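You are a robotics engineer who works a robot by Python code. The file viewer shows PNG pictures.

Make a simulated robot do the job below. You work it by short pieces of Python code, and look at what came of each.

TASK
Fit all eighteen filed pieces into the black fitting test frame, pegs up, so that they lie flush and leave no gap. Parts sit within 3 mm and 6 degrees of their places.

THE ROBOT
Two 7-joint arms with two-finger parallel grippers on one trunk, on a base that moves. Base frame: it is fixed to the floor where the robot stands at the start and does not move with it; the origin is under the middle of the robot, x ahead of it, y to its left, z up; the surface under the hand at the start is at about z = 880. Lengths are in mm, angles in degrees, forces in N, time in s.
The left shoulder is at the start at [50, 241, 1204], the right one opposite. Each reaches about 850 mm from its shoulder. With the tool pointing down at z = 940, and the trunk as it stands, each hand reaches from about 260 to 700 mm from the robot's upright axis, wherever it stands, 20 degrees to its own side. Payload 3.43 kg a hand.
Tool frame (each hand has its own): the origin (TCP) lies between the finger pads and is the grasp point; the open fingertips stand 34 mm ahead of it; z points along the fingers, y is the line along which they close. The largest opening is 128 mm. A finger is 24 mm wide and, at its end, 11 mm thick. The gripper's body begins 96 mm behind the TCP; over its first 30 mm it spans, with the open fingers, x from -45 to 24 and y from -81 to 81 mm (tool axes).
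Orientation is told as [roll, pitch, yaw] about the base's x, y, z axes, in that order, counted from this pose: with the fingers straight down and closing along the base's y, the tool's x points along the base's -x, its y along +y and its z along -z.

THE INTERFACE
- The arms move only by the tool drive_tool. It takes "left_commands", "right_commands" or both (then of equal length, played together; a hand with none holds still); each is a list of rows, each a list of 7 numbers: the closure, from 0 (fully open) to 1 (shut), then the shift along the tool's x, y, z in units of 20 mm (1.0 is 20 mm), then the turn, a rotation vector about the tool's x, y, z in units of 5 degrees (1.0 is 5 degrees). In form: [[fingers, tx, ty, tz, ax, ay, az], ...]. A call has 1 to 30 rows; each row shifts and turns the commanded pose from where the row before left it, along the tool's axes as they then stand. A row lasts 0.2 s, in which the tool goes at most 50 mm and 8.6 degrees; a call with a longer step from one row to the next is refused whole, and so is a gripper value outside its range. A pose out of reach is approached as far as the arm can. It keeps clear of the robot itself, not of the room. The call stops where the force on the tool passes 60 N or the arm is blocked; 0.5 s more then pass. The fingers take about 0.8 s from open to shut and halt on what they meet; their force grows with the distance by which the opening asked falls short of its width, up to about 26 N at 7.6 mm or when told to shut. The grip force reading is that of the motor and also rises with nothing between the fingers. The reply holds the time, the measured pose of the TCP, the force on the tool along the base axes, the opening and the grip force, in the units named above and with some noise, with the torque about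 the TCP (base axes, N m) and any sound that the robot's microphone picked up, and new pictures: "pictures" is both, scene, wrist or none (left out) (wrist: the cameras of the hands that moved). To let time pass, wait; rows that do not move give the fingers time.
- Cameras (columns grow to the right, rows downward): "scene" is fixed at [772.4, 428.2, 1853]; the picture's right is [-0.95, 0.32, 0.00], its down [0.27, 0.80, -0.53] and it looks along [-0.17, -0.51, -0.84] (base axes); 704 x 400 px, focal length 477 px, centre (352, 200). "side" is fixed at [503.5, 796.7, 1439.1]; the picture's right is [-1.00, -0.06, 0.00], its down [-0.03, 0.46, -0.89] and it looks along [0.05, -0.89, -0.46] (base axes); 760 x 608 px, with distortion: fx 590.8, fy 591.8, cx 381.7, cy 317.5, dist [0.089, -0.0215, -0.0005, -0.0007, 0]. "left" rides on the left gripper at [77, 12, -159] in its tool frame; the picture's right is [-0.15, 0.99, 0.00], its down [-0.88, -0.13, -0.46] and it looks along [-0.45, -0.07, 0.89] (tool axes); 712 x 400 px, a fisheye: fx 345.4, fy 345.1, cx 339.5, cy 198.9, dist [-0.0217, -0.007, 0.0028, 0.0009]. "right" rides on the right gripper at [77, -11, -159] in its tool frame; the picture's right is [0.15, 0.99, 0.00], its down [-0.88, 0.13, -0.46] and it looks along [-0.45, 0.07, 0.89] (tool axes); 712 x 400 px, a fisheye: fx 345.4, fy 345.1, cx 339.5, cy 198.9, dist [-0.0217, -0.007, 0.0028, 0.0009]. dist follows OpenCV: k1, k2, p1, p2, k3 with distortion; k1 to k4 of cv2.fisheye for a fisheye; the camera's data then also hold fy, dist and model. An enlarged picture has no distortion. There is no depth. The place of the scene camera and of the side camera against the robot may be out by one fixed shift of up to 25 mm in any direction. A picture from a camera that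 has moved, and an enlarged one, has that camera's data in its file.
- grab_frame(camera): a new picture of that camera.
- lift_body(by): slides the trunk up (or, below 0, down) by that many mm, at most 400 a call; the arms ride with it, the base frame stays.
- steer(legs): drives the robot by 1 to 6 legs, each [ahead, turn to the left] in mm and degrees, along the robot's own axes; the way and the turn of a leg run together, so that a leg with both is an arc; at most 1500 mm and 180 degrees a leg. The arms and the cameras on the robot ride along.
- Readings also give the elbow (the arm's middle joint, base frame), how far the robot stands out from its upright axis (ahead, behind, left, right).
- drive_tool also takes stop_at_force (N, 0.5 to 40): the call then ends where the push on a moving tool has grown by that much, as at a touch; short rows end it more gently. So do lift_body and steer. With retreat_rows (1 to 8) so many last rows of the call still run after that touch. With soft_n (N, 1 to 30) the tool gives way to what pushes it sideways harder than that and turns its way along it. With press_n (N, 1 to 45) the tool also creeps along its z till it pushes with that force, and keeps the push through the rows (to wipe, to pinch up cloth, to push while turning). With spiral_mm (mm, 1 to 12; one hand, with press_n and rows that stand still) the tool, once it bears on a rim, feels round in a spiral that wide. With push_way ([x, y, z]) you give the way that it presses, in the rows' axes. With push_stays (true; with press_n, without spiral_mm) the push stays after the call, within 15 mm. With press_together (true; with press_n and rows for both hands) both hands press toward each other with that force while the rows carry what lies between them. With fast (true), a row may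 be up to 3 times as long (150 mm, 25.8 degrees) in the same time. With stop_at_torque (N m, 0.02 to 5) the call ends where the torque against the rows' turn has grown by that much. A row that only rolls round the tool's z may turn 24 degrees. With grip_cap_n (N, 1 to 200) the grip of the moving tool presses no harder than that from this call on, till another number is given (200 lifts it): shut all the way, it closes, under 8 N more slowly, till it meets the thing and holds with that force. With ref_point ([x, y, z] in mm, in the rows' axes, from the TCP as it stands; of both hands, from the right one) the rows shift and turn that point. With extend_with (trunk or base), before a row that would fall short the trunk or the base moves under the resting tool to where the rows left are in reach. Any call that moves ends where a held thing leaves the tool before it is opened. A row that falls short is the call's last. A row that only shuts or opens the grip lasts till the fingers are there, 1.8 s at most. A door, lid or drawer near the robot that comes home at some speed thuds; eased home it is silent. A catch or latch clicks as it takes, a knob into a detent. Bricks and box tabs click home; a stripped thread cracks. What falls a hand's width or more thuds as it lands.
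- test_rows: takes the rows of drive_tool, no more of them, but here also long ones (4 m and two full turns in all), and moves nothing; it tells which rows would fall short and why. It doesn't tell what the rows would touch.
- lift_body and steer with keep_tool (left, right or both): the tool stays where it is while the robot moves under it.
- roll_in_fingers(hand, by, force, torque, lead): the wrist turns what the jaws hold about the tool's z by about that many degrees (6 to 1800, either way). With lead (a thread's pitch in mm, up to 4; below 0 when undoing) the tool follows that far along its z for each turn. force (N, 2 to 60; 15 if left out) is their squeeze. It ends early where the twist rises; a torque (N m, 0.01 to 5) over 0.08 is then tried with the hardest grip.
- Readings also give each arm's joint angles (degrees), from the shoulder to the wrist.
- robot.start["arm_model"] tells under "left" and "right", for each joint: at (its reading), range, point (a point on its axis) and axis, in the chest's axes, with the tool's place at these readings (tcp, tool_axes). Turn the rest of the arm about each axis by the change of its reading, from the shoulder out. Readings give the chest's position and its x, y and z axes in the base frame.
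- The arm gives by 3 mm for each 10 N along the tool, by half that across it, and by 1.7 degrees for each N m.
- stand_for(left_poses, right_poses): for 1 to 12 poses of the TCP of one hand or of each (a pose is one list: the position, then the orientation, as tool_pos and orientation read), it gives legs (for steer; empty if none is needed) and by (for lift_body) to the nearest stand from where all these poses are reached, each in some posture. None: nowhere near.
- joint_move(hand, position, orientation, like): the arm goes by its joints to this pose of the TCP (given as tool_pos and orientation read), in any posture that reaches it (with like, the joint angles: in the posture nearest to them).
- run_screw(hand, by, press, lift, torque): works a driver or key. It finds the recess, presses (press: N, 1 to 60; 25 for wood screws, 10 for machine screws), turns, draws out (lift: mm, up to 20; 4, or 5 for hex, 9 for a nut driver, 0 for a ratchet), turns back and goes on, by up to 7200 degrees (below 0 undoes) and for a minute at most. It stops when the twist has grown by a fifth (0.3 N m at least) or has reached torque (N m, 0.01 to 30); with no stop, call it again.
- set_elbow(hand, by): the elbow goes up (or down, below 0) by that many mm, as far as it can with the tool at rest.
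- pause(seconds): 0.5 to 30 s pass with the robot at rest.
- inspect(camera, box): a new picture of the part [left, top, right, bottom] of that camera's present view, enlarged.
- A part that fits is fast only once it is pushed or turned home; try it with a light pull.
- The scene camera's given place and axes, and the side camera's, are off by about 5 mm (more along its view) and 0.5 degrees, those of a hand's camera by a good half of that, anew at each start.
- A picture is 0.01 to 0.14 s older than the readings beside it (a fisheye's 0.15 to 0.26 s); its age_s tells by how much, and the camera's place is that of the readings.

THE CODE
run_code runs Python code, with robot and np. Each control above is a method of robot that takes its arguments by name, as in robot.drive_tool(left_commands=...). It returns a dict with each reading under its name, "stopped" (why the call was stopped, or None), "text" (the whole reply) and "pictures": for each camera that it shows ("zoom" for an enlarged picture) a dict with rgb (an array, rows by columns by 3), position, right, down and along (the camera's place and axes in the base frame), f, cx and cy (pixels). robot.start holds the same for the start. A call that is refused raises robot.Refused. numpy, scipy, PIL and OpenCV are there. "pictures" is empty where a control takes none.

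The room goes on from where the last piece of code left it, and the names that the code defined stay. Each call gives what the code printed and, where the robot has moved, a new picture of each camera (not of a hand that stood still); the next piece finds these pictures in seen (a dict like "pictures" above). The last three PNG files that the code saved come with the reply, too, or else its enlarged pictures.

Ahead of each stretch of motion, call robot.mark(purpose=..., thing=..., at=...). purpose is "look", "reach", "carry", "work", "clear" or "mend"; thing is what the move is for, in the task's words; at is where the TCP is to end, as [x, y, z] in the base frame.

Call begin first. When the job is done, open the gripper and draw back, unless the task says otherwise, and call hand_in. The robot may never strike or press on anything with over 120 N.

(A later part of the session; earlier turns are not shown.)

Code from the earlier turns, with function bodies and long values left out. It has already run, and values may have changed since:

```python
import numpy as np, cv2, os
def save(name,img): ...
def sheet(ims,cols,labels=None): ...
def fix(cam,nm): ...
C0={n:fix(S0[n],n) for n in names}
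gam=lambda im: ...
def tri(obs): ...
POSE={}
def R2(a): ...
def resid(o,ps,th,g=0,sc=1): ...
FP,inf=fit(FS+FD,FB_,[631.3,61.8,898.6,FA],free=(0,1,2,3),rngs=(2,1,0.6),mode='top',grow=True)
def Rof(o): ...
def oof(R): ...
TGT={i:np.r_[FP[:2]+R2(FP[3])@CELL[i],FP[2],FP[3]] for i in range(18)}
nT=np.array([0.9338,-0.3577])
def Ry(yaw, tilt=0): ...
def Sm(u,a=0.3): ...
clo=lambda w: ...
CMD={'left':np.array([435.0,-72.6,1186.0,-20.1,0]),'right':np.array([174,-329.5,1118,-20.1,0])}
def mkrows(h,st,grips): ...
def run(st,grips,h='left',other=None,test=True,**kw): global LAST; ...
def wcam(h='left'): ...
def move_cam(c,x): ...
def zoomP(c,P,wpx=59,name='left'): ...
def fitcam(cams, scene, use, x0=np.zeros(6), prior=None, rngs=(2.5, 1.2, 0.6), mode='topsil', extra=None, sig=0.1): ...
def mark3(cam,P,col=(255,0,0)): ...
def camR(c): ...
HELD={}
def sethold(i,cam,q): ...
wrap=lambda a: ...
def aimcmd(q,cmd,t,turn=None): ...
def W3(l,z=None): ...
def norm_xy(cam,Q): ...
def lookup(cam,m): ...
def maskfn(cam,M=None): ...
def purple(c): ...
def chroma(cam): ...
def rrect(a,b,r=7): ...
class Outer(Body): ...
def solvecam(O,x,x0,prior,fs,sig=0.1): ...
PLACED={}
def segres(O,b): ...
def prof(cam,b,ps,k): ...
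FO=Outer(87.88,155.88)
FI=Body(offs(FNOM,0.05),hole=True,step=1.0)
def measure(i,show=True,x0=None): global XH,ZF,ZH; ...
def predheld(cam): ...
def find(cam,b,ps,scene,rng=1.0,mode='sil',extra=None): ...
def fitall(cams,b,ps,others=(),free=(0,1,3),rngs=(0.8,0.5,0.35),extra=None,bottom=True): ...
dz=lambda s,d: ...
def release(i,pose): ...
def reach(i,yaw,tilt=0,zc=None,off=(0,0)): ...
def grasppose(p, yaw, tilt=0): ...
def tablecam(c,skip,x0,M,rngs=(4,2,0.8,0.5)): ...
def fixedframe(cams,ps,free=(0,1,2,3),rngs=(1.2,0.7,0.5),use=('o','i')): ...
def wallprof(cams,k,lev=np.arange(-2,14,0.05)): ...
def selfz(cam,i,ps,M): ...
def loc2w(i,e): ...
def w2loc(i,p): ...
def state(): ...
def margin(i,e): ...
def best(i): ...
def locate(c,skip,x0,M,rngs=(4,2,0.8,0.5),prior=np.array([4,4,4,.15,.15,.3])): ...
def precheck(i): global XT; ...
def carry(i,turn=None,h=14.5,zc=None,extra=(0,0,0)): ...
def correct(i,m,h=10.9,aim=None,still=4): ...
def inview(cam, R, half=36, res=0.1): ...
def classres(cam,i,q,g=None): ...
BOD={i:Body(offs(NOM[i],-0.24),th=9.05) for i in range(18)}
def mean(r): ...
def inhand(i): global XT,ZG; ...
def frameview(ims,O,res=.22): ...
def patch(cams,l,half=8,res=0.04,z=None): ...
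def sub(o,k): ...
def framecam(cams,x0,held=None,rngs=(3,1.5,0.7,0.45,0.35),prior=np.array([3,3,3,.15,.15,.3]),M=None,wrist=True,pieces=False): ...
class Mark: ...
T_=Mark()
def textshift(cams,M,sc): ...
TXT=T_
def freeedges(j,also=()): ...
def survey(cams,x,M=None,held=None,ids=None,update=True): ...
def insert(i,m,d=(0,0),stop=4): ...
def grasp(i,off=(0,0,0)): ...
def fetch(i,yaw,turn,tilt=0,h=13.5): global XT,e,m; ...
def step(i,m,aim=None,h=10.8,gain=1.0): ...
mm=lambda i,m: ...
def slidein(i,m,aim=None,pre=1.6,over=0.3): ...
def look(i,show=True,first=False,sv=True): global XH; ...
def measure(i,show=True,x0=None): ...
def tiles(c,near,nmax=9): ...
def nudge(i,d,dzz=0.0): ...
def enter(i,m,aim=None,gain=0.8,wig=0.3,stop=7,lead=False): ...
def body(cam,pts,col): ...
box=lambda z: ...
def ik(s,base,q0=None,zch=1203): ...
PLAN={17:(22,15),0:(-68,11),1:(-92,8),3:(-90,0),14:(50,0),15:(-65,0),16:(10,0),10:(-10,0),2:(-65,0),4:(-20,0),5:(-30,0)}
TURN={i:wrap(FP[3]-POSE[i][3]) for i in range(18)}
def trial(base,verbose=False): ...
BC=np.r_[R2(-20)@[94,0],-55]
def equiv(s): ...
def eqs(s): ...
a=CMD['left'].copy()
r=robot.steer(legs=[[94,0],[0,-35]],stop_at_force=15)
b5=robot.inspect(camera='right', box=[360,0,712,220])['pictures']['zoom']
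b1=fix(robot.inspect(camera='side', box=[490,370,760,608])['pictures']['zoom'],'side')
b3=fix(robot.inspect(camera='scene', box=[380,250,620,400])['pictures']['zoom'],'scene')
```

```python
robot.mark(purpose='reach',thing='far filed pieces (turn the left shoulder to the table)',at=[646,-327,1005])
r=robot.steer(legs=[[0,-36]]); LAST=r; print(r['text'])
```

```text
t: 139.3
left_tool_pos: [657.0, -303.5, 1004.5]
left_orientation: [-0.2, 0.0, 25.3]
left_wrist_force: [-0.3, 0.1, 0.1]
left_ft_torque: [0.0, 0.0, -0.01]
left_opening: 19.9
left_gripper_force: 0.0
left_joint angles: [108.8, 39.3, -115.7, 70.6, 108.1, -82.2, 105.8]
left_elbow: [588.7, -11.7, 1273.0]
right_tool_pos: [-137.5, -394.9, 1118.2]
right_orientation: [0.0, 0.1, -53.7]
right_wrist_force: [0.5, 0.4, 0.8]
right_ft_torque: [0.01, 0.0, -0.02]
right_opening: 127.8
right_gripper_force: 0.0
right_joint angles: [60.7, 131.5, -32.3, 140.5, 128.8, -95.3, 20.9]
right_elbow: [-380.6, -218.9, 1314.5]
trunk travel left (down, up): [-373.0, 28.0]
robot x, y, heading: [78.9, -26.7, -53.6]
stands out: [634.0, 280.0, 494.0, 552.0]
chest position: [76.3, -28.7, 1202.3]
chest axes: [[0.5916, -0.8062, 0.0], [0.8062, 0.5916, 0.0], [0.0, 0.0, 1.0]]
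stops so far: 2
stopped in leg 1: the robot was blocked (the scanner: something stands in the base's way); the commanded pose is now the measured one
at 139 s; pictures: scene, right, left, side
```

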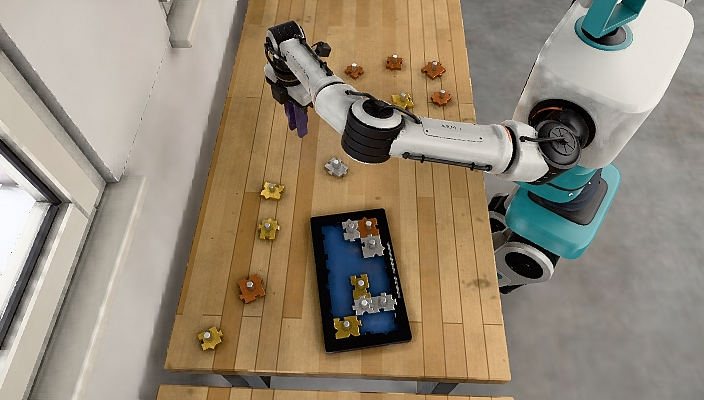

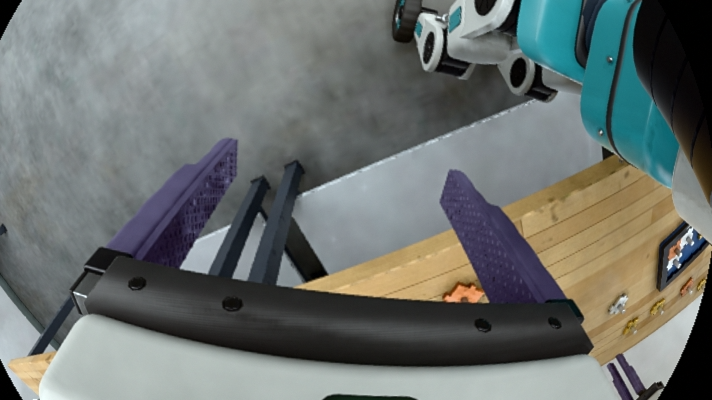

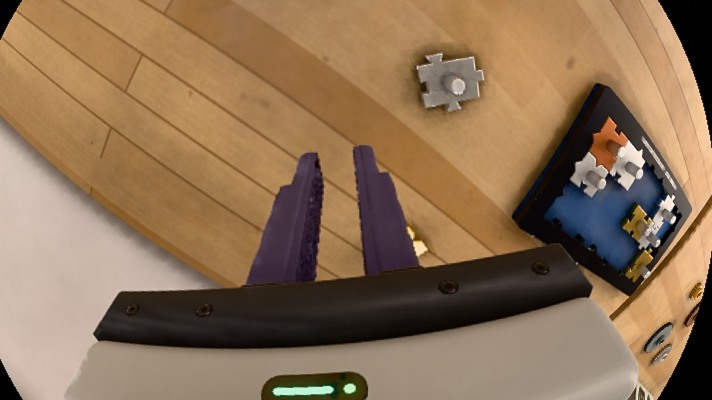

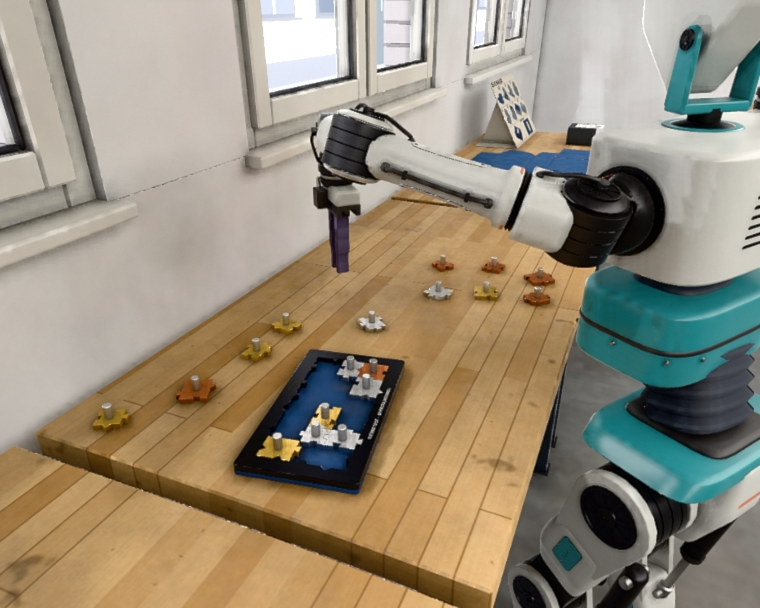

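```python
CMD['left']=np.array([658,-303.5,1004.8,25.2,0]); SHO=np.array([300.2,73.6]); BC=np.array([76.3,-28.7,-53.7])
def path(a,b,zc=None,up=0,down=0,N=None):
    a=np.array(a,float);b=np.array(b,float); zc=max(a[2],b[2]) if zc is None else zc
    u=np.linspace(0,1,201); L=a[:2]+(b-a)[:2]*u[:,None]
    ra,rb=np.linalg.norm(a[:2]-SHO),np.linalg.norm(b[:2]-SHO); ta,tb=[np.arctan2(*(p[:2]-SHO)[::-1]) for p in(a,b)]
    Pl=SHO+(ra+(rb-ra)*u)[:,None]*np.c_[np.cos(ta+(tb-ta)*u),np.sin(ta+(tb-ta)*u)]
    for w in np.linspace(0,1,11):
        Cv=L*(1-w)+Pl*w
        if np.linalg.norm(Cv-SHO,axis=1).min()>=min(ra,rb,300)-6: break
    s=np.r_[0,np.cumsum(np.linalg.norm(np.diff(Cv,axis=0),axis=1))]
    n=int(np.ceil(max(s[-1]/44/0.78,np.hypot(b[3]-a[3],b[4]-a[4])/8.3/0.8,3))); n=min(n,30-up-down); T=n+up+down; k=np.arange(1,T+1)
    o=np.zeros((T,5)); ss=Sm((k-up)/n,0.22)*s[-1]; o[:,0]=np.interp(ss,s,Cv[:,0]); o[:,1]=np.interp(ss,s,Cv[:,1]); o[:,3:]=a[3:]+(b-a)[3:]*Sm((k-up)/n,0.2)[:,None]
    nu=max(up+2,np.ceil(abs(zc-a[2])/22)); nd=max(down+2,np.ceil(abs(zc-b[2])/22))
    o[:,2]=a[2]+(zc-a[2])*Sm(k/min(nu,T))+(b[2]-zc)*Sm((k-(T-min(nd,T)))/min(nd,T)); return o
PLAN={14:(45,0),0:(-70,11),1:(-92,7),3:(-85,0),17:(20,18),15:(-70,0),16:(5,0),10:(-10,0),2:(-60,0),4:(-20,0),5:(-30,0)}
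for i,(yw,tl) in PLAN.items():
    g=grasppose(POSE[i],yw,tl); g[:3]+=[2,1,-2.3]; t=grasppose(TGT[i],yw+TURN[i],tl); t[:3]+=[2,1,6]
    pp=path(g,dz(t,14),zc=g[2]+54,up=2,down=2); p0=path(CMD['left'],dz(g,31))
    st=list(p0[3::4])+[dz(g,31),g]+list(pp[1::2])+[t]
    a_=ik(g,BC);b_=ik(t,BC)
    print(i,len(pp),round(np.linalg.norm(np.diff(pp[:,:3],axis=0),axis=1).max()),a_[0].round(),b_[0].round(),robot.test_rows(left_commands=mkrows('left',st[:30],1.0))['text'])
```

```text
14 28 19 [  96.   52. -110.   63.  100.  -78.  109.] [ 100.  104. -105.  113.   86.  -87.  -48.] every row is in reach
0 26 43 [  93.   -3. -110.   46.  101.  -69.   32.] [ 99. 128. -99. 107.  95. -87. -78.] every row is in reach
1 28 42 [  91.  -12. -103.   47.   97.  -75.   21.] [ 89. 137. -97. 121.  91. -78. -36.] every row is in reach
3 27 32 [ 101.   -0. -108.   95.  100.  -71.   61.] [ 100.  114. -104.  131.   84.  -88.  137.] every row is in reach
17 21 25 [  95.   71. -114.   39.   94.  -65.   44.] [ 100.  123. -104.  121.   94.  -74.  -39.] every row is in reach
15 20 21 [  98.   66. -110.   69.   98.  -79.  -14.] [  99.  115. -102.  108.   85.  -88.   79.] every row is in reach
16 12 44 [  97.   73. -110.   54.  100.  -80.   38.] [  99.  122. -102.  129.   83.  -89.   49.] every row is in reach
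10 11 43 [ 100.   55. -111.  101.   93.  -77.   88.] [ 100.  101. -106.  122.   85.  -86.   24.] every row is in reach
2 25 44 [ 90. -16. -99.  59.  95. -82.  69.] [ 100.  110. -103.  111.   86.  -88.   53.] every row is in reach
4 19 42 [  99.   11. -109.   89.  100.  -73.  109.] [ 101.   97. -106.  113.   87.  -86.   45.] every row is in reach
5 16 41 [  98.   21. -109.   83.  100.  -75.   83.] [ 101.   88. -107.  112.   88.  -84.   72.] every row is in reach
at 139 s; pictures: scene, side
```

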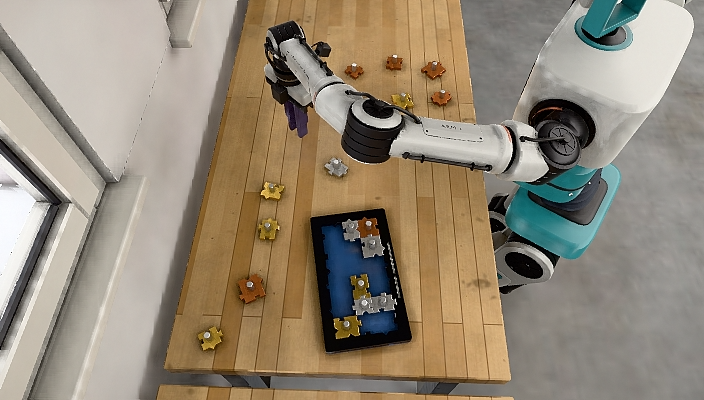

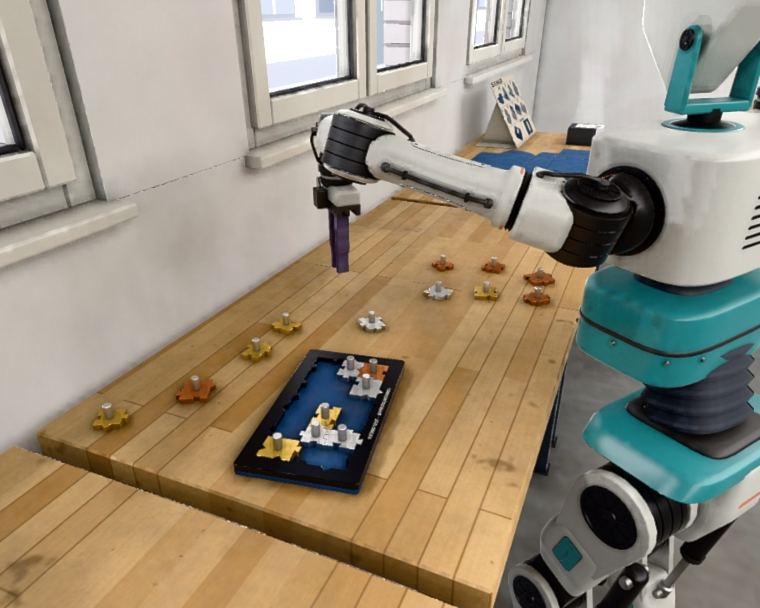

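```python
s1=fix(robot.inspect(camera='scene', box=[90,150,190,230])['pictures']['zoom'],'scene'); s2=fix(robot.inspect(camera='side', box=[80,170,180,250])['pictures']['zoom'],'side')
p,_=tri([(C0['scene'],(146,178)),(C0['side'],(136,205))]); print('sill',p,_,p[:2]@nT)
fetch(14,40,-157)
```

```text
sill [ 969.4 -139.8 1147.5] [np.float64(0.2), np.float64(0.2)] 955.23218
cmd [ 754.39 -213.13  957.     40.      0.  ]
t 140.7 stop None pos [754.5, -212.0, 955.9] ori [-0.6, 0.2, 40.1] F [0.2, -0.4, 0.4] T [0.01, -0.02, 0.01] open 30.4 0.0 q [104.5, 51.3, -118.0, 65.1, 105.5, -78.6, 104.0] chest [76.2, -28.7, 1202.1]
 pre: score 110 n 118 med 0.042 shift [ 1.12 -0.98  0.    0.35] tcp-cmd [-3.5   0.92  3.3 ]
cmd [ 757.89 -214.05  925.7    40.      0.  ]
t 142.8 stop None pos [758.8, -213.1, 925.6] ori [-0.5, 0.1, 40.1] F [0.6, -1.5, 0.3] T [0.04, 0.01, -0.03] open 12.2 25.7 q [100.2, 50.2, -117.5, 62.8, 105.2, -75.5, 102.9] chest [76.3, -28.8, 1202.1]
 cam [-5.03  1.85  0.35 -0.01 -0.12 -0.03] [] 4 n 420 med 0.048 sd [0.16 0.09 0.29]
 in hand [ 0.78  0.02 -1.24  0.57] n 168 med 0.037 [0.05 0.03 0.14 0.05] | top only [ 0.67 -0.03 -1.03  0.61] 0.021 0.19
 used dz -1.16 tool coords [-1.1  -1.43 38.11]
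cmd [ 673.2    36.48  948.36 -117.26    0.  ]
t 148.9 stop None pos [672.5, 37.5, 946.3] ori [0.1, -0.1, -117.2] F [0.6, 0.4, -2.4] T [0.0, -0.04, -0.03] open 12.2 26.2 q [119.9, 104.7, -117.8, 111.9, 83.7, -93.8, -54.7] chest [75.5, -28.4, 1203.9]
cmd [ 673.2    36.48  948.36 -117.26    0.  ]
t 149.2 stop None pos [672.5, 37.5, 946.5] ori [0.1, -0.1, -117.2] F [0.0, 0.4, -1.6] T [-0.02, -0.02, -0.01] open 12.2 26.1 q [119.9, 104.7, -117.8, 111.9, 83.7, -93.8, -54.7] chest [75.5, -28.3, 1203.9]
  text shift [ -0.3   0.3 167. ]
 cam [-2.86 -0.34  3.59  0.18  0.05 -0.13] n 1909 med 0.039 sd [0.08 0.06 0.05]
 err pred [ 2.39 -1.71 13.53 -0.03] tilt 0.49 | fit [ 2.56 -1.69 13.53 -0.08] 117 0.025 [0.02 0.02 0.06]
   piece 11 was [ 0.12 -0.06  0.6 ] seen [-0.15 -0.    0.48] 105 0.022 [0.02 0.02 0.06] *
   piece 13 was [ 0.17 -0.05  0.11] seen [0.04 0.16 0.13] 84 0.018 [0.02 0.02 0.05] *
   piece 9 was [ 0.27 -0.41  0.03] seen [ 0.05 -0.31  0.18] 531 0.036 [0.01 0.01 0.03] *
   piece 12 was [-0.08 -0.13  0.1 ] seen [-0.03  0.09  0.89] 14 0.02 [0.07 0.56 1.09] 
   piece 6 was [ 0.27 -0.08 -0.08] seen [ 0.16 -0.33 -0.34] 10 0.006 [0.05 0.18 0.91] 
   piece 7 was [0.19 0.22 0.14] seen [0.08 0.24 0.14] 274 0.034 [0.01 0.02 0.03] *
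 now [ 2.46 -1.7  -0.05] h 13.53 best [-0.22  0.05 -0.09] margin {-1: -2.54}
at 149 s; pictures: scene, left, side, p.png, g.png, m.png
```

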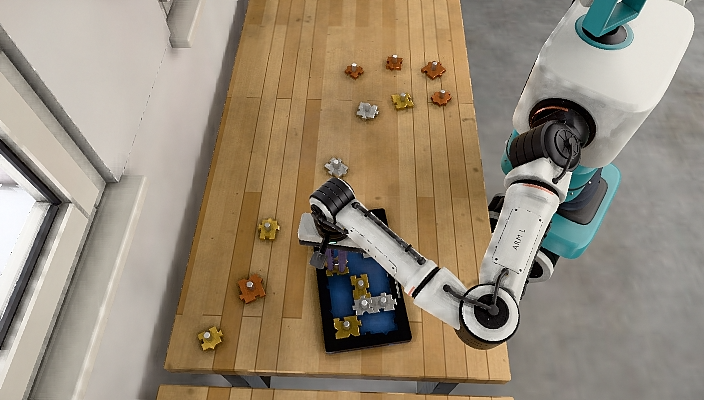

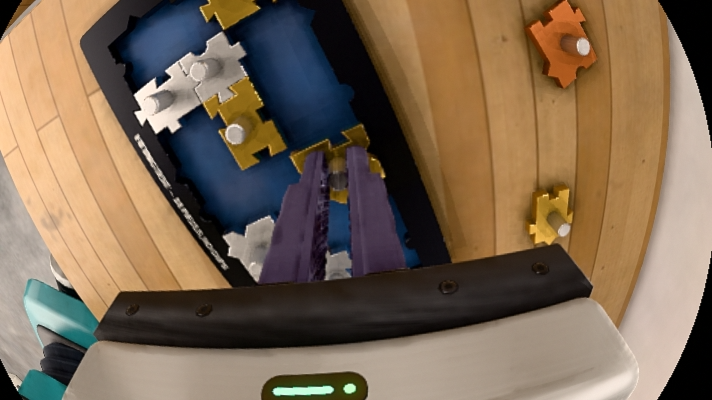

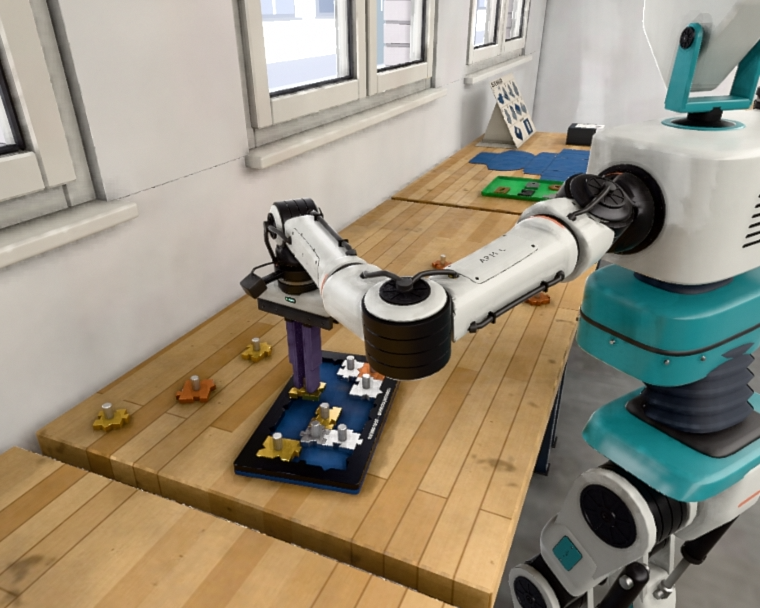

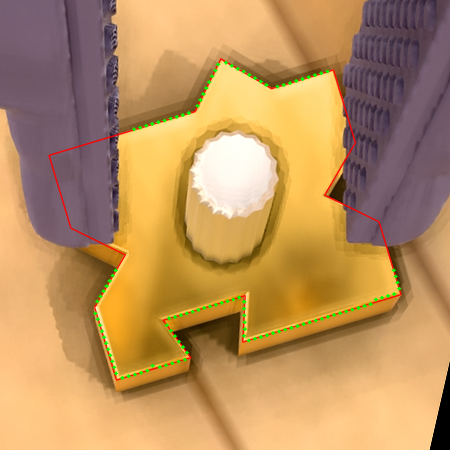

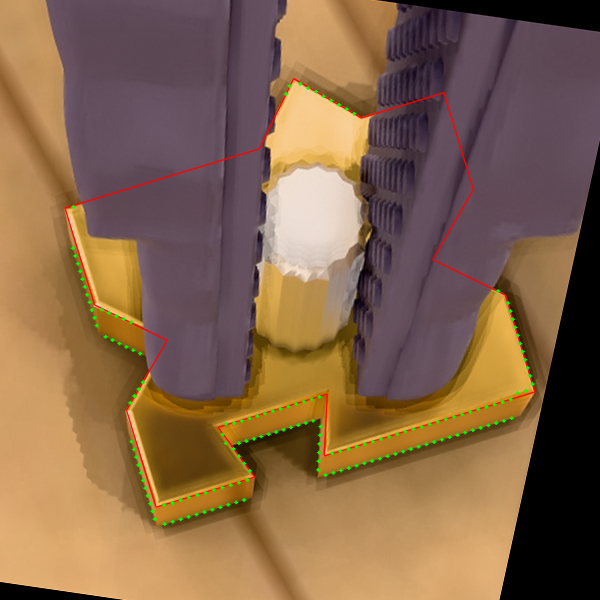

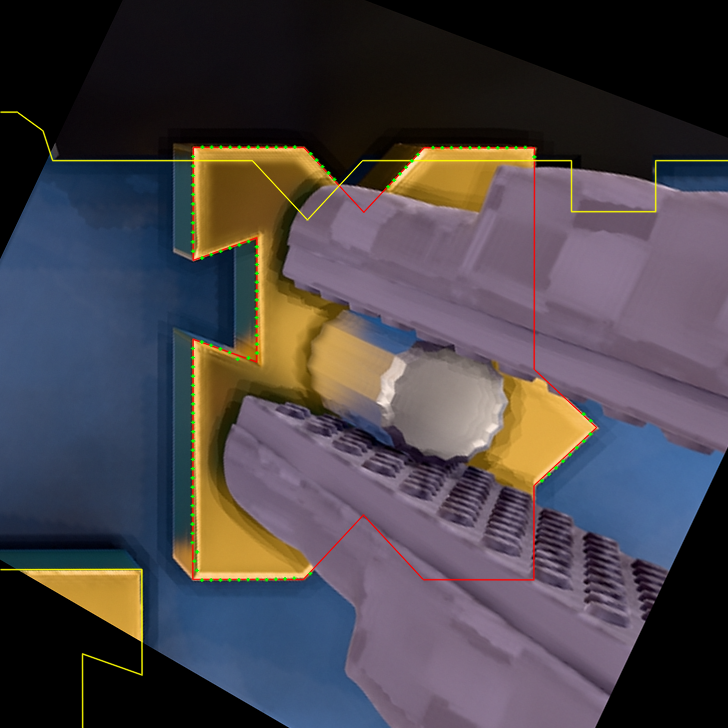

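```python
O=ZF[2]['O']; print('outer',segres(O,FO)); print('inner',segres(O,FI)); print('text',np.median(np.abs(np.concatenate([resid(o,o['ps'],0) for o in O if o['b'] is TXT]))))
cams=[move_cam(z_,ZF[1]) for z_ in ZF[0]]
save('a.png',sheet([patch(cams,l) for l in((88,20),(88,80),(66,19),(66,73),(-88,40),(-66,19),(0,156),(-2,129))],4))
```

```text
outer {0: 0.02, 2: -0.03, 4: -0.02}
inner {0: 0.04, 2: -0.14, 3: 0.02, 4: 0.0, 5: 0.02, 6: 0.03, 10: -0.01, 11: 0.03, 12: -0.02, 13: -0.02, 15: -0.01, 16: 0.02, 17: 0.07, 18: 0.04, 19: -0.01, 41: -0.07, 42: -0.0, 51: -0.15, 68: 0.03, 70: -0.01, 72: -0.02, 73: 0.01}
text 0.168397765796399
at 149 s; pictures: a.png
```

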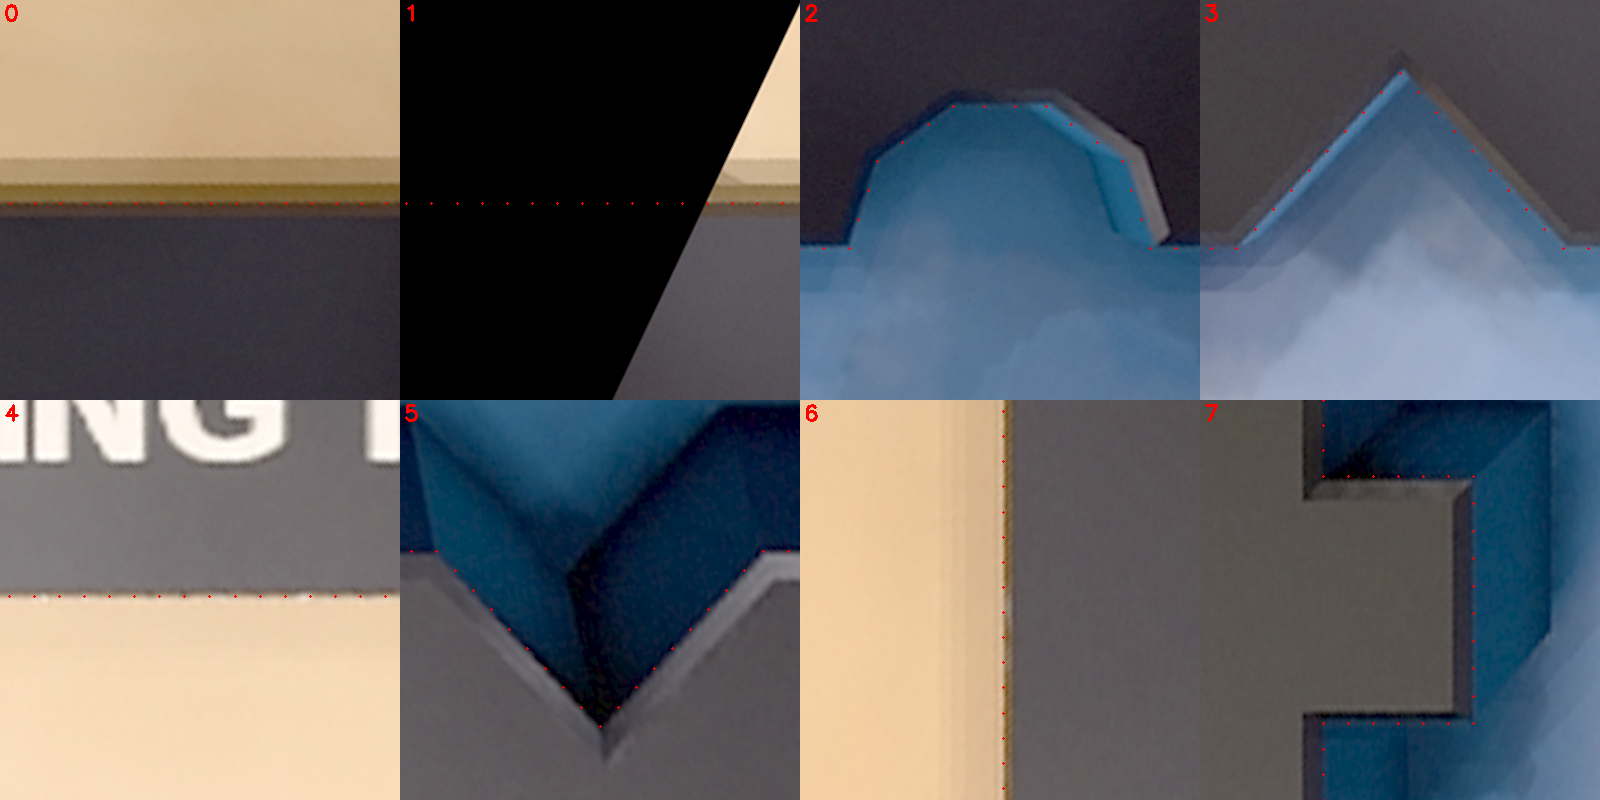

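```python
Cl=np.array([-115,62.]); T_.P=Cl+(T_.P-Cl)*(1-0.3/212)
src_z=0.9
def framecam(cams,x0,held=None,rngs=(3,1.5,0.7,0.45,0.35),prior=np.array([3,3,3,.15,.15,.3]),M=None,wrist=True,pieces=False):
    x=np.array(x0,float); x0=x.copy(); ch=[chroma(c)['rgb'] for c in cams]; gm=[gam(c['rgb'].astype(np.float32)) for c in cams]
    sc=[(FI,FP)]+[(BOD[j],p) for j,p in PLACED.items()]+([held] if held else []); FT_=FP+[0,0,.9,0]; tsh=None
    for it,rng in enumerate(rngs):
        O=[]
        if TXT is not None and it==1: tsh=textshift([move_cam(c0,x) for c0 in cams],M,sc)
        if tsh is not None and it==1 and abs(tsh[1])>.35: x[:2]-=R2(FP[3])@np.array([0,tsh[1]]); print('  text shift',np.round(tsh,2))
        for c0,cr,g_ in zip(cams,ch,gm):
            c=move_cam(c0,x); ex=maskfn(c,M) if wrist else None; c2=dict(c);c2['rgb']=cr
            def ex2(Q,C):
                h=ex(Q,C) if ex else np.zeros(len(Q),bool)
                for j,p in list(PLACED.items()): h|=BOD[j].dist((Q[:,:2]-p[:2])@R2(p[3]))<3
                if held: h|=held[0].dist((Q[:,:2]-held[1][:2])@R2(held[1][3]))<3
                return h
            cg=dict(c); cg['rgb']=g_
            L=[(cg,FO,FP,'topsil',ex,sc[1:],rng),(cg,FO,FP,'crease',ex,sc[1:],rng),(c2,FI,FP,'crease',ex2,sc,rng)]
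            if tsh is not None: L.append((c,TXT,FT_,'sil',ex,sc[1:],min(rng,.45)))
            for cc,b,ps,mode,e,s_,rg in L:
                o=find(cc,b,ps,s_,rg,mode,e)
                if o is not None and len(o['P']):
                    if b is TXT: o['w']=o['w']*0.3
                    o['b']=b;o['ps']=ps;o['cam0']=c0;o['mode']=mode;O.append(o)
        s=solvecam(O,x,x0,prior,max(0.08,rng*0.15)); x=s.x
    return x,dict(O=O,n=len(s.fun),med=float(np.median(np.abs(s.fun))),sd=np.sqrt(np.diag(np.linalg.pinv(s.jac.T@s.jac)))*0.1)
for j,e_ in((11,[0,-.03,.55]),(13,[.12,.03,.12]),(9,[.22,-.38,.08]),(7,[.13,.23,.14])): PLACED[j]=loc2w(j,e_)
m=look(14,False); O=ZF[2]['O']; print('text',np.median(np.abs(np.concatenate([resid(o,o['ps'],0) for o in O if o['b'] is TXT]))))
m=enter(14,m,aim=[-0.25,0.05,-0.05],gain=1.0,lead=True,wig=0.15)
```

```text
cam [-2.64 -0.29  3.48  0.17  0.11 -0.13] n 1914 med 0.02 sd [0.08 0.06 0.05]
 err pred [ 2.4  -1.69 13.47 -0.04] tilt 0.45 | fit [ 2.57 -1.67 13.47 -0.07] 117 0.026 [0.02 0.02 0.06]
 now [ 2.47 -1.68 -0.05] h 13.47 best [-0.21  0.03 -0.07] margin {-1: -2.53}
text 0.05479400435768775
cmd [ 670.83   38.67  934.54 -117.26    0.  ]
t 152.6 stop None pos [669.8, 39.0, 934.4] ori [0.1, -0.1, -117.2] F [-1.1, -0.6, 0.7] T [-0.01, 0.0, 0.01] open 12.2 26.1 q [118.5, 105.2, -119.0, 112.1, 82.8, -91.3, -54.7] chest [75.3, -28.4, 1204.0]
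left_mean force: [-0.15, 0.08, 0.13]
 cam [-1.47 -0.2   2.83 -0.    0.15 -0.06] n 1859 med 0.017 sd [0.07 0.05 0.05]
 err pred [ 0.24 -0.13 -0.05 -0.03] tilt 0.48 | fit [ 0.41 -0.12 -0.05  0.02] 117 0.027 [0.02 0.02 0.06]
 now [ 0.24 -0.13 -0.03] h -0.05 best [-0.21  0.03 -0.07] margin {-1: 0.12}
at 153 s; pictures: scene, left, side, m.png
```

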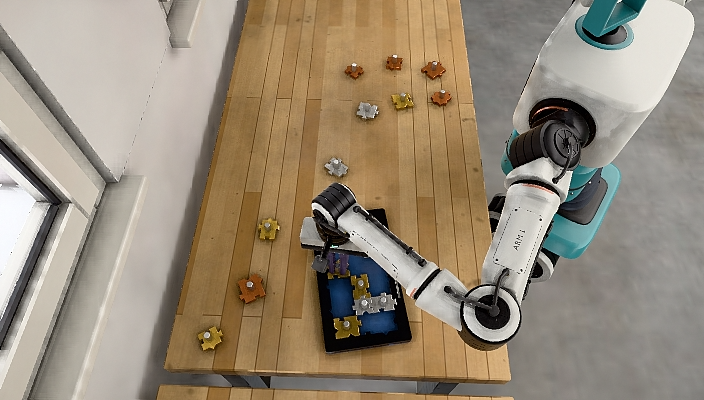

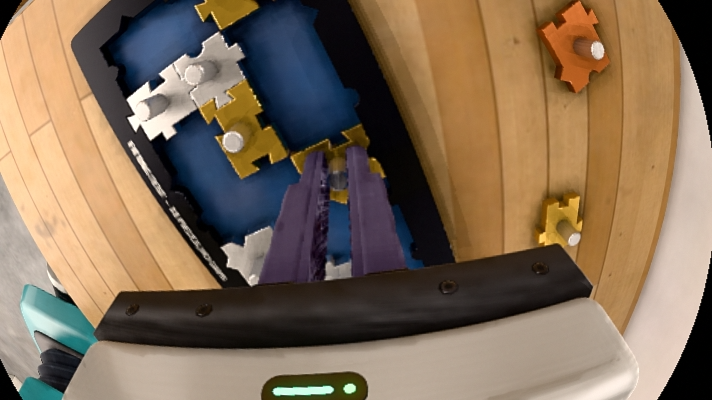

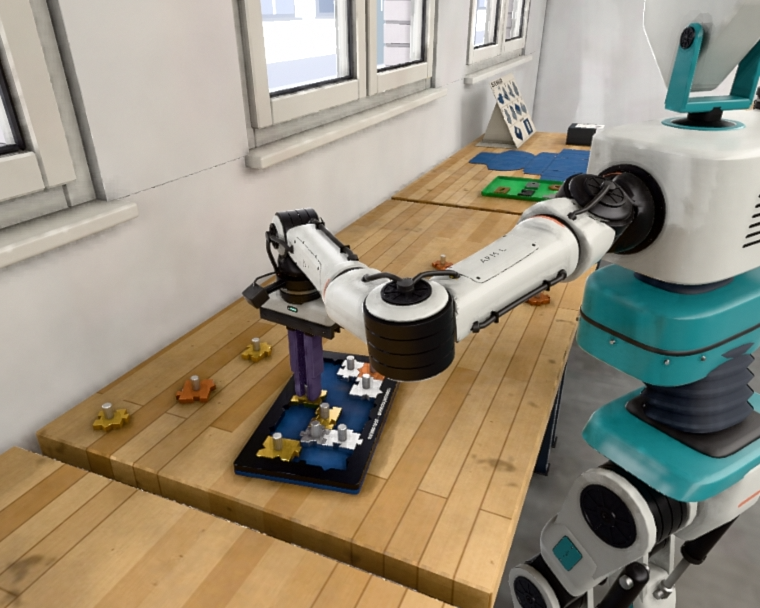

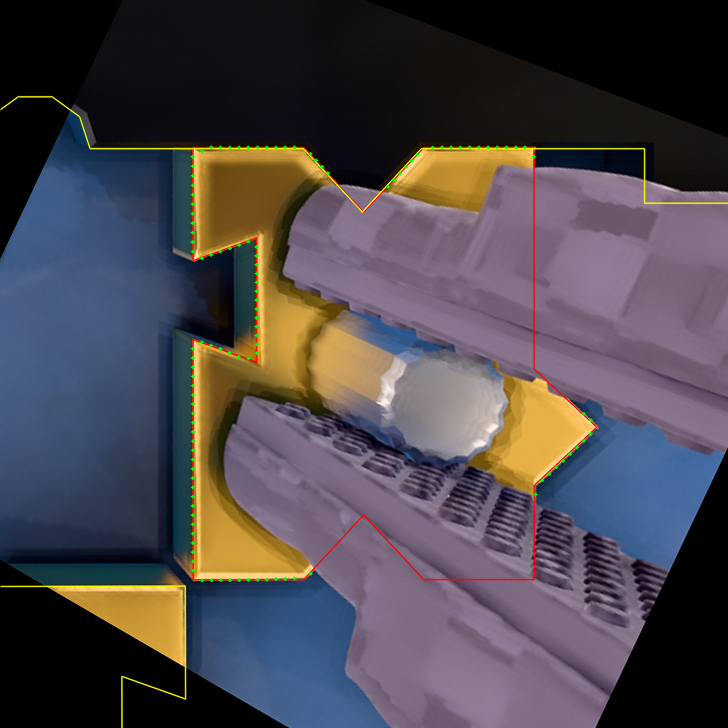

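```python
m=loc2w(14,[0.3,-0.12,0]); r=release(14,m)
fetch(0,-72,-40.5,tilt=11)
```

```text
cmd [ 670.83   38.67  966.54 -117.26    0.  ]
t 154.3 stop None pos [670.5, 39.1, 965.7] ori [0.2, -0.1, -117.2] F [0.0, 0.6, -0.1] T [-0.02, 0.04, -0.02] open 20.0 0.1 q [119.3, 105.0, -113.8, 112.6, 85.0, -96.9, -54.6] chest [75.3, -28.4, 1203.9]
cmd [ 432.68 -533.32  958.67  -72.     11.  ]
t 159.1 stop None pos [432.8, -533.7, 958.5] ori [0.1, -11.0, -72.0] F [-0.1, -0.2, 0.0] T [0.02, -0.01, 0.03] open 30.5 0.0 q [96.6, -3.4, -109.1, 45.5, 103.0, -71.4, 29.5] chest [76.7, -28.4, 1202.4]
 pre: score 118 n 157 med 0.047 shift [ 0.45  0.03  0.   -0.18] tcp-cmd [-4.42 -0.85  2.35]
cmd [ 437.1  -532.48  927.37  -72.     11.  ]
t 161.4 stop None pos [436.9, -533.1, 927.2] ori [0.0, -11.0, -72.0] F [0.6, 1.7, -0.4] T [0.0, 0.0, 0.01] open 12.1 26.0 q [93.2, -3.4, -109.5, 44.5, 101.1, -69.0, 29.0] chest [76.7, -28.3, 1202.4]
 cam [-1.15  0.66  2.14 -0.06  0.15 -0.16] [1, 2] 0 n 340 med 0.063 sd [0.11 0.14 0.13]
 in hand [ 1.55  0.67  0.05 -0.51] n 140 med 0.02 [0.02 0.07 0.14 0.06] | top only [ 1.57  0.67  0.14 -0.56] 0.062 0.21
 used dz 0.03 tool coords [ 3.23  0.1  40.45]
cmd [ 653.04  175.54  948.83 -112.04   11.  ]
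t 167.3 stop None pos [651.3, 175.2, 948.2] ori [0.0, -11.1, -111.8] F [0.7, 0.4, -1.1] T [0.04, -0.04, -0.04] open 12.1 25.8 q [108.5, 128.6, -100.5, 106.6, 91.2, -95.0, -78.4] chest [76.2, -28.6, 1204.8]
  text shift [ -0.45   0.4  158.25]
 cam [-2.31  1.1   3.05 -0.1   0.11 -0.08] n 650 med 0.031 sd [0.11 0.07 0.06]
 err pred [-0.9   0.41 11.78  0.21] tilt 0.33 | fit [-0.8   0.67 11.78  0.2 ] 98 0.012 [0.02 0.02 0.07]
   piece 11 was [-0.   -0.03  0.55] seen [-0.21  0.74  0.44] 42 0.014 [0.03 0.09 0.19] 
   piece 9 was [ 0.22 -0.38  0.08] seen [-0.01  0.47  0.01] 143 0.024 [0.02 0.02 0.05] *
   piece 12 was [-0.08 -0.13  0.1 ] seen [0.02 0.55 0.07] 546 0.044 [0.01 0.01 0.03] *
 now [-0.86  0.51  0.21] h 11.78 best [ 0.07 -0.05  0.21] margin {-1: -0.54, 11: 0.37, 12: 0.45}
at 167 s; pictures: scene, left, side, p.png, g.png, m.png
```

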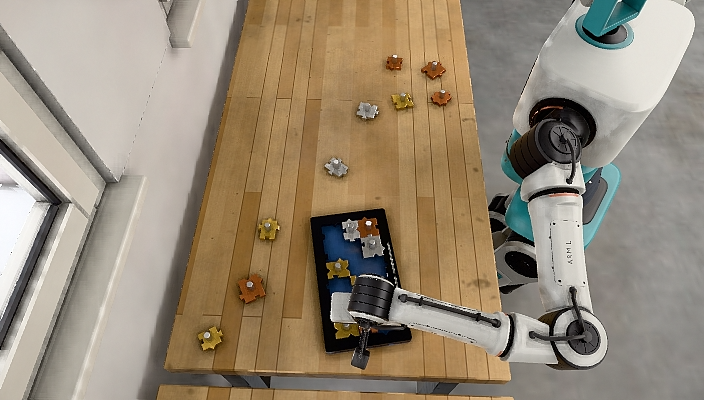

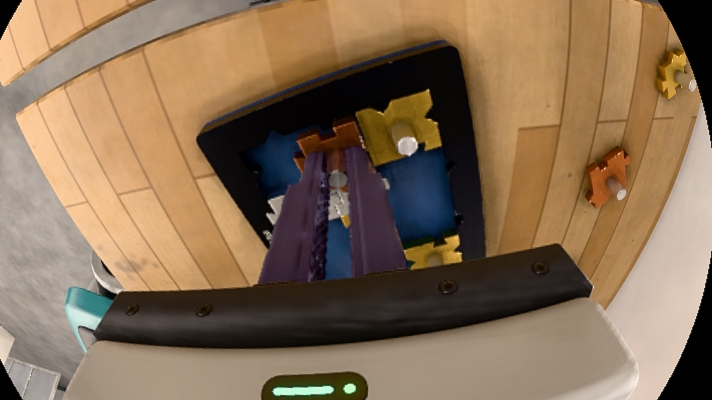

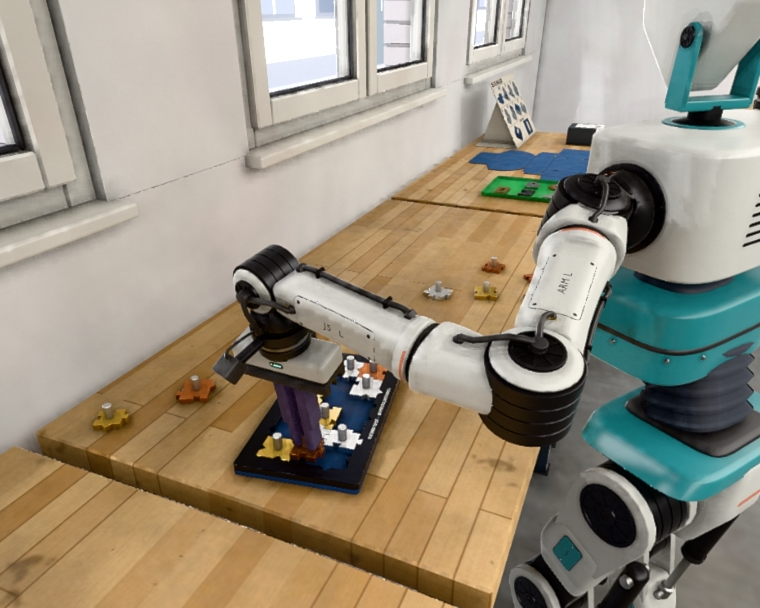

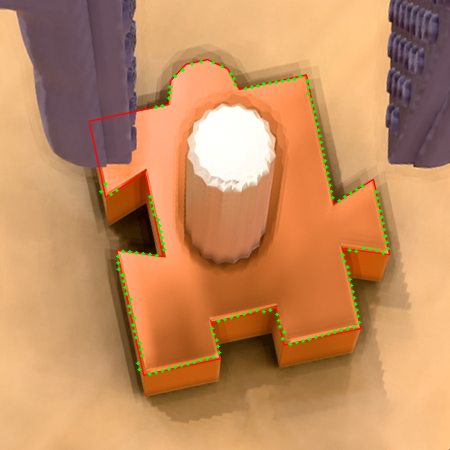

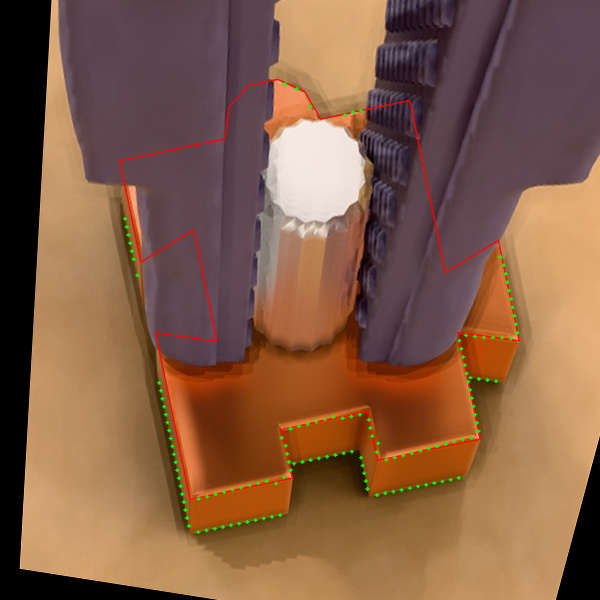

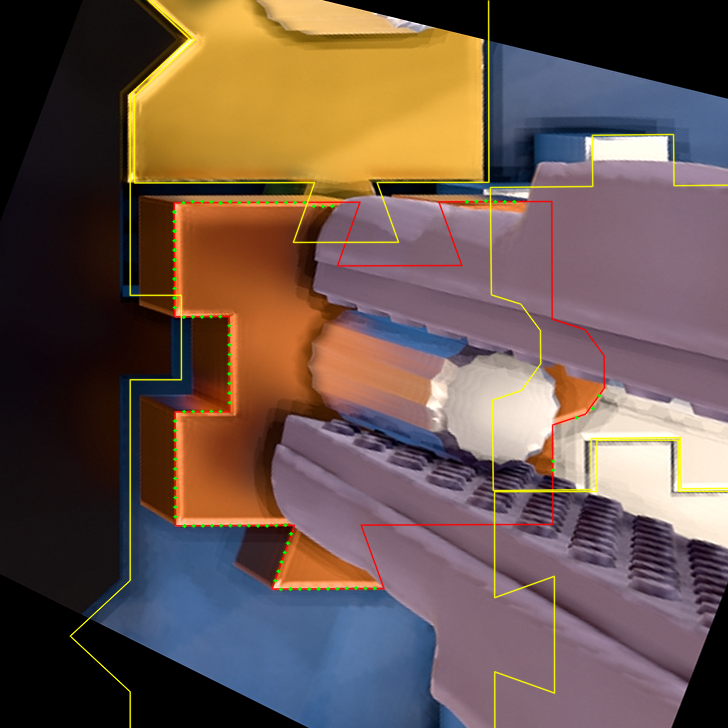

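```python
for j,e_ in((9,[.22,-.38,.08]),(12,[-0.08,-0.13,.1])): PLACED[j]=loc2w(j,e_)
O=ZF[2]['O']; print('outer',segres(O,FO)); print('inner',segres(O,FI)); print([(o['mode'],'TXT' if o['b'] is TXT else 'FO' if o['b'] is FO else 'FI',len(o['P'])) for o in O])
cams=[move_cam(z_,ZF[1]) for z_ in ZF[0]]
save('a.png',sheet([patch(cams,l) for l in((0,156),(60,156),(-37,134),(66,73),(88,100),(-88,120),(-62,112),(66,19))],4))
save('b.png',frameview(cams,O))
```

```text
outer {0: -0.02, 2: -0.01, 4: -0.02}
inner {0: -0.06, 1: -0.5, 2: 0.38, 3: -0.11, 6: -0.11, 13: -0.31, 50: -0.27, 51: 0.5, 52: 0.39, 53: -0.02, 56: -0.04, 57: 0.49, 59: -0.08}
[('crease', 'FO', 38), ('topsil', 'FO', 4), ('crease', 'FO', 40), ('crease', 'FI', 21), ('topsil', 'FO', 39), ('crease', 'FO', 21), ('crease', 'FI', 7), ('topsil', 'FO', 42), ('crease', 'FO', 28), ('crease', 'FI', 33), ('sil', 'TXT', 3), ('topsil', 'FO', 58), ('crease', 'FI', 67), ('topsil', 'FO', 46), ('crease', 'FI', 33), ('sil', 'TXT', 41), ('topsil', 'FO', 52), ('crease', 'FI', 66), ('crease', 'FO', 5)]
at 167 s; pictures: a.png, b.png
```

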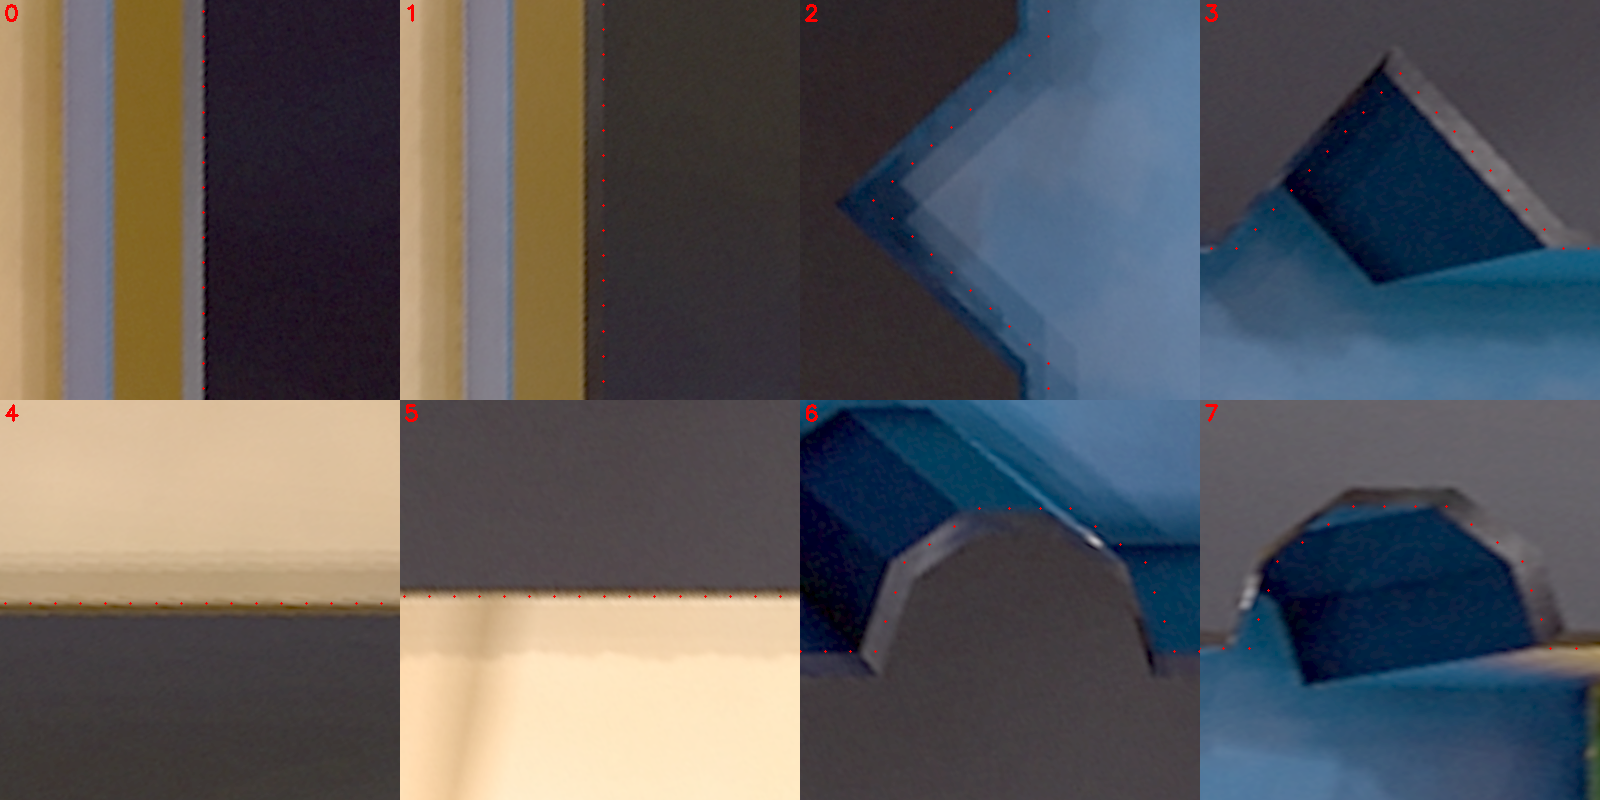

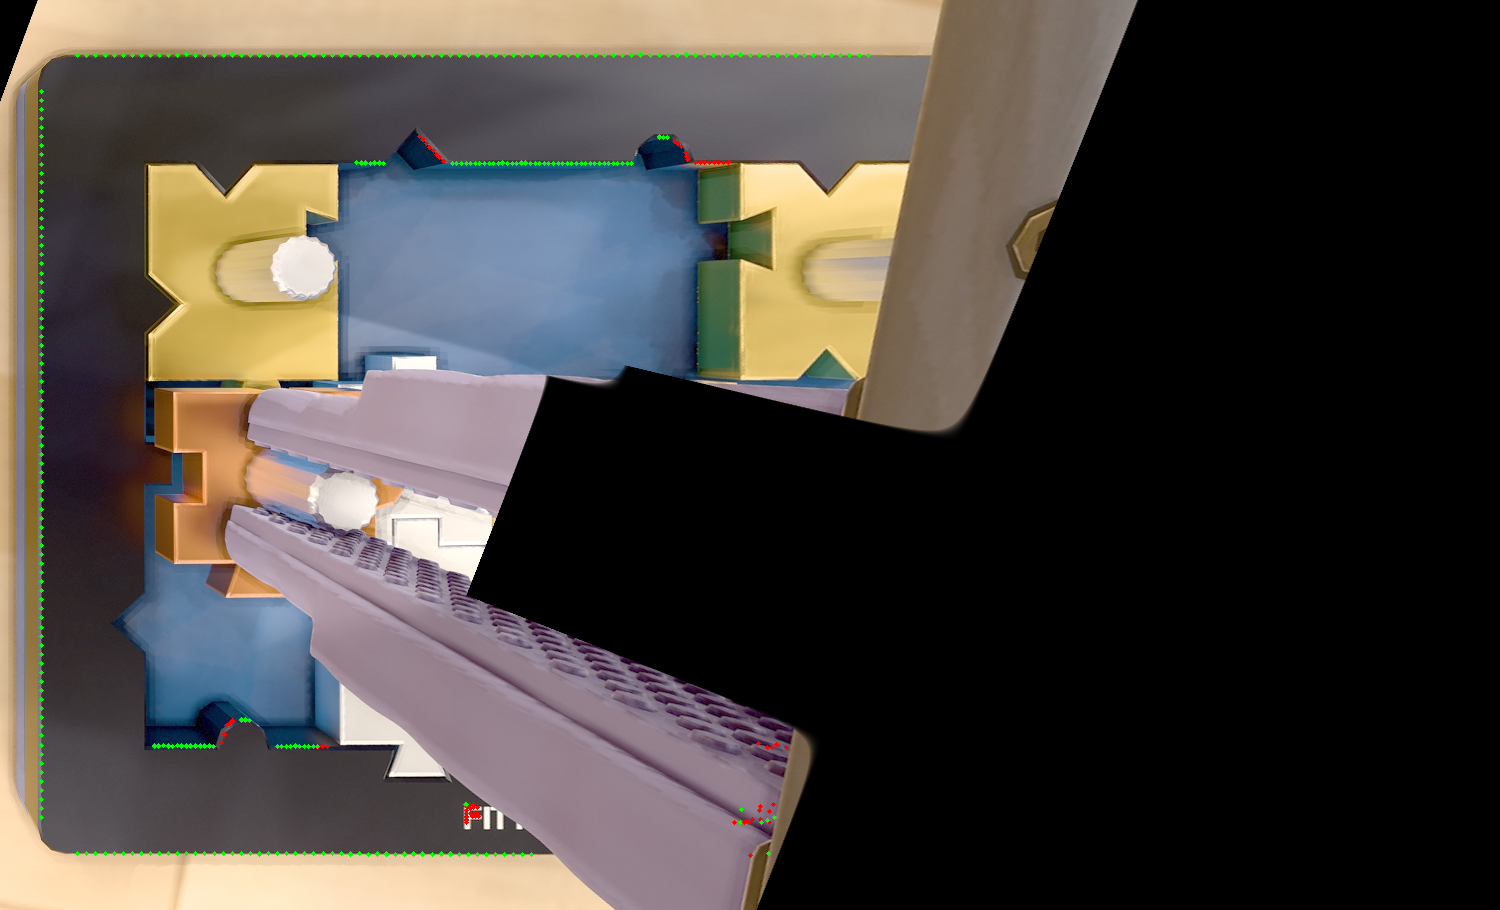

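```python
import types
names=[k for k,v in globals().items() if isinstance(v,types.FunctionType)]
cams=[move_cam(z_,ZF[1]) for z_ in ZF[0]]
print(ZF[1], len(cams))
print(segres(ZF[2]['O'],FO)); print(segres(ZF[2]['O'],FI))
save('a.png',frameview(cams,ZF[2]['O']))
c=wcam(); save('b.png',c['rgb'])
```

```text
[-2.3133286   1.09990414  3.05461321 -0.09662194  0.10772299 -0.08495185] 8
{0: -0.02, 2: -0.01, 4: -0.02}
{0: -0.06, 1: -0.5, 2: 0.38, 3: -0.11, 6: -0.11, 13: -0.31, 50: -0.27, 51: 0.5, 52: 0.39, 53: -0.02, 56: -0.04, 57: 0.49, 59: -0.08}
at 167 s; pictures: a.png, b.png
```

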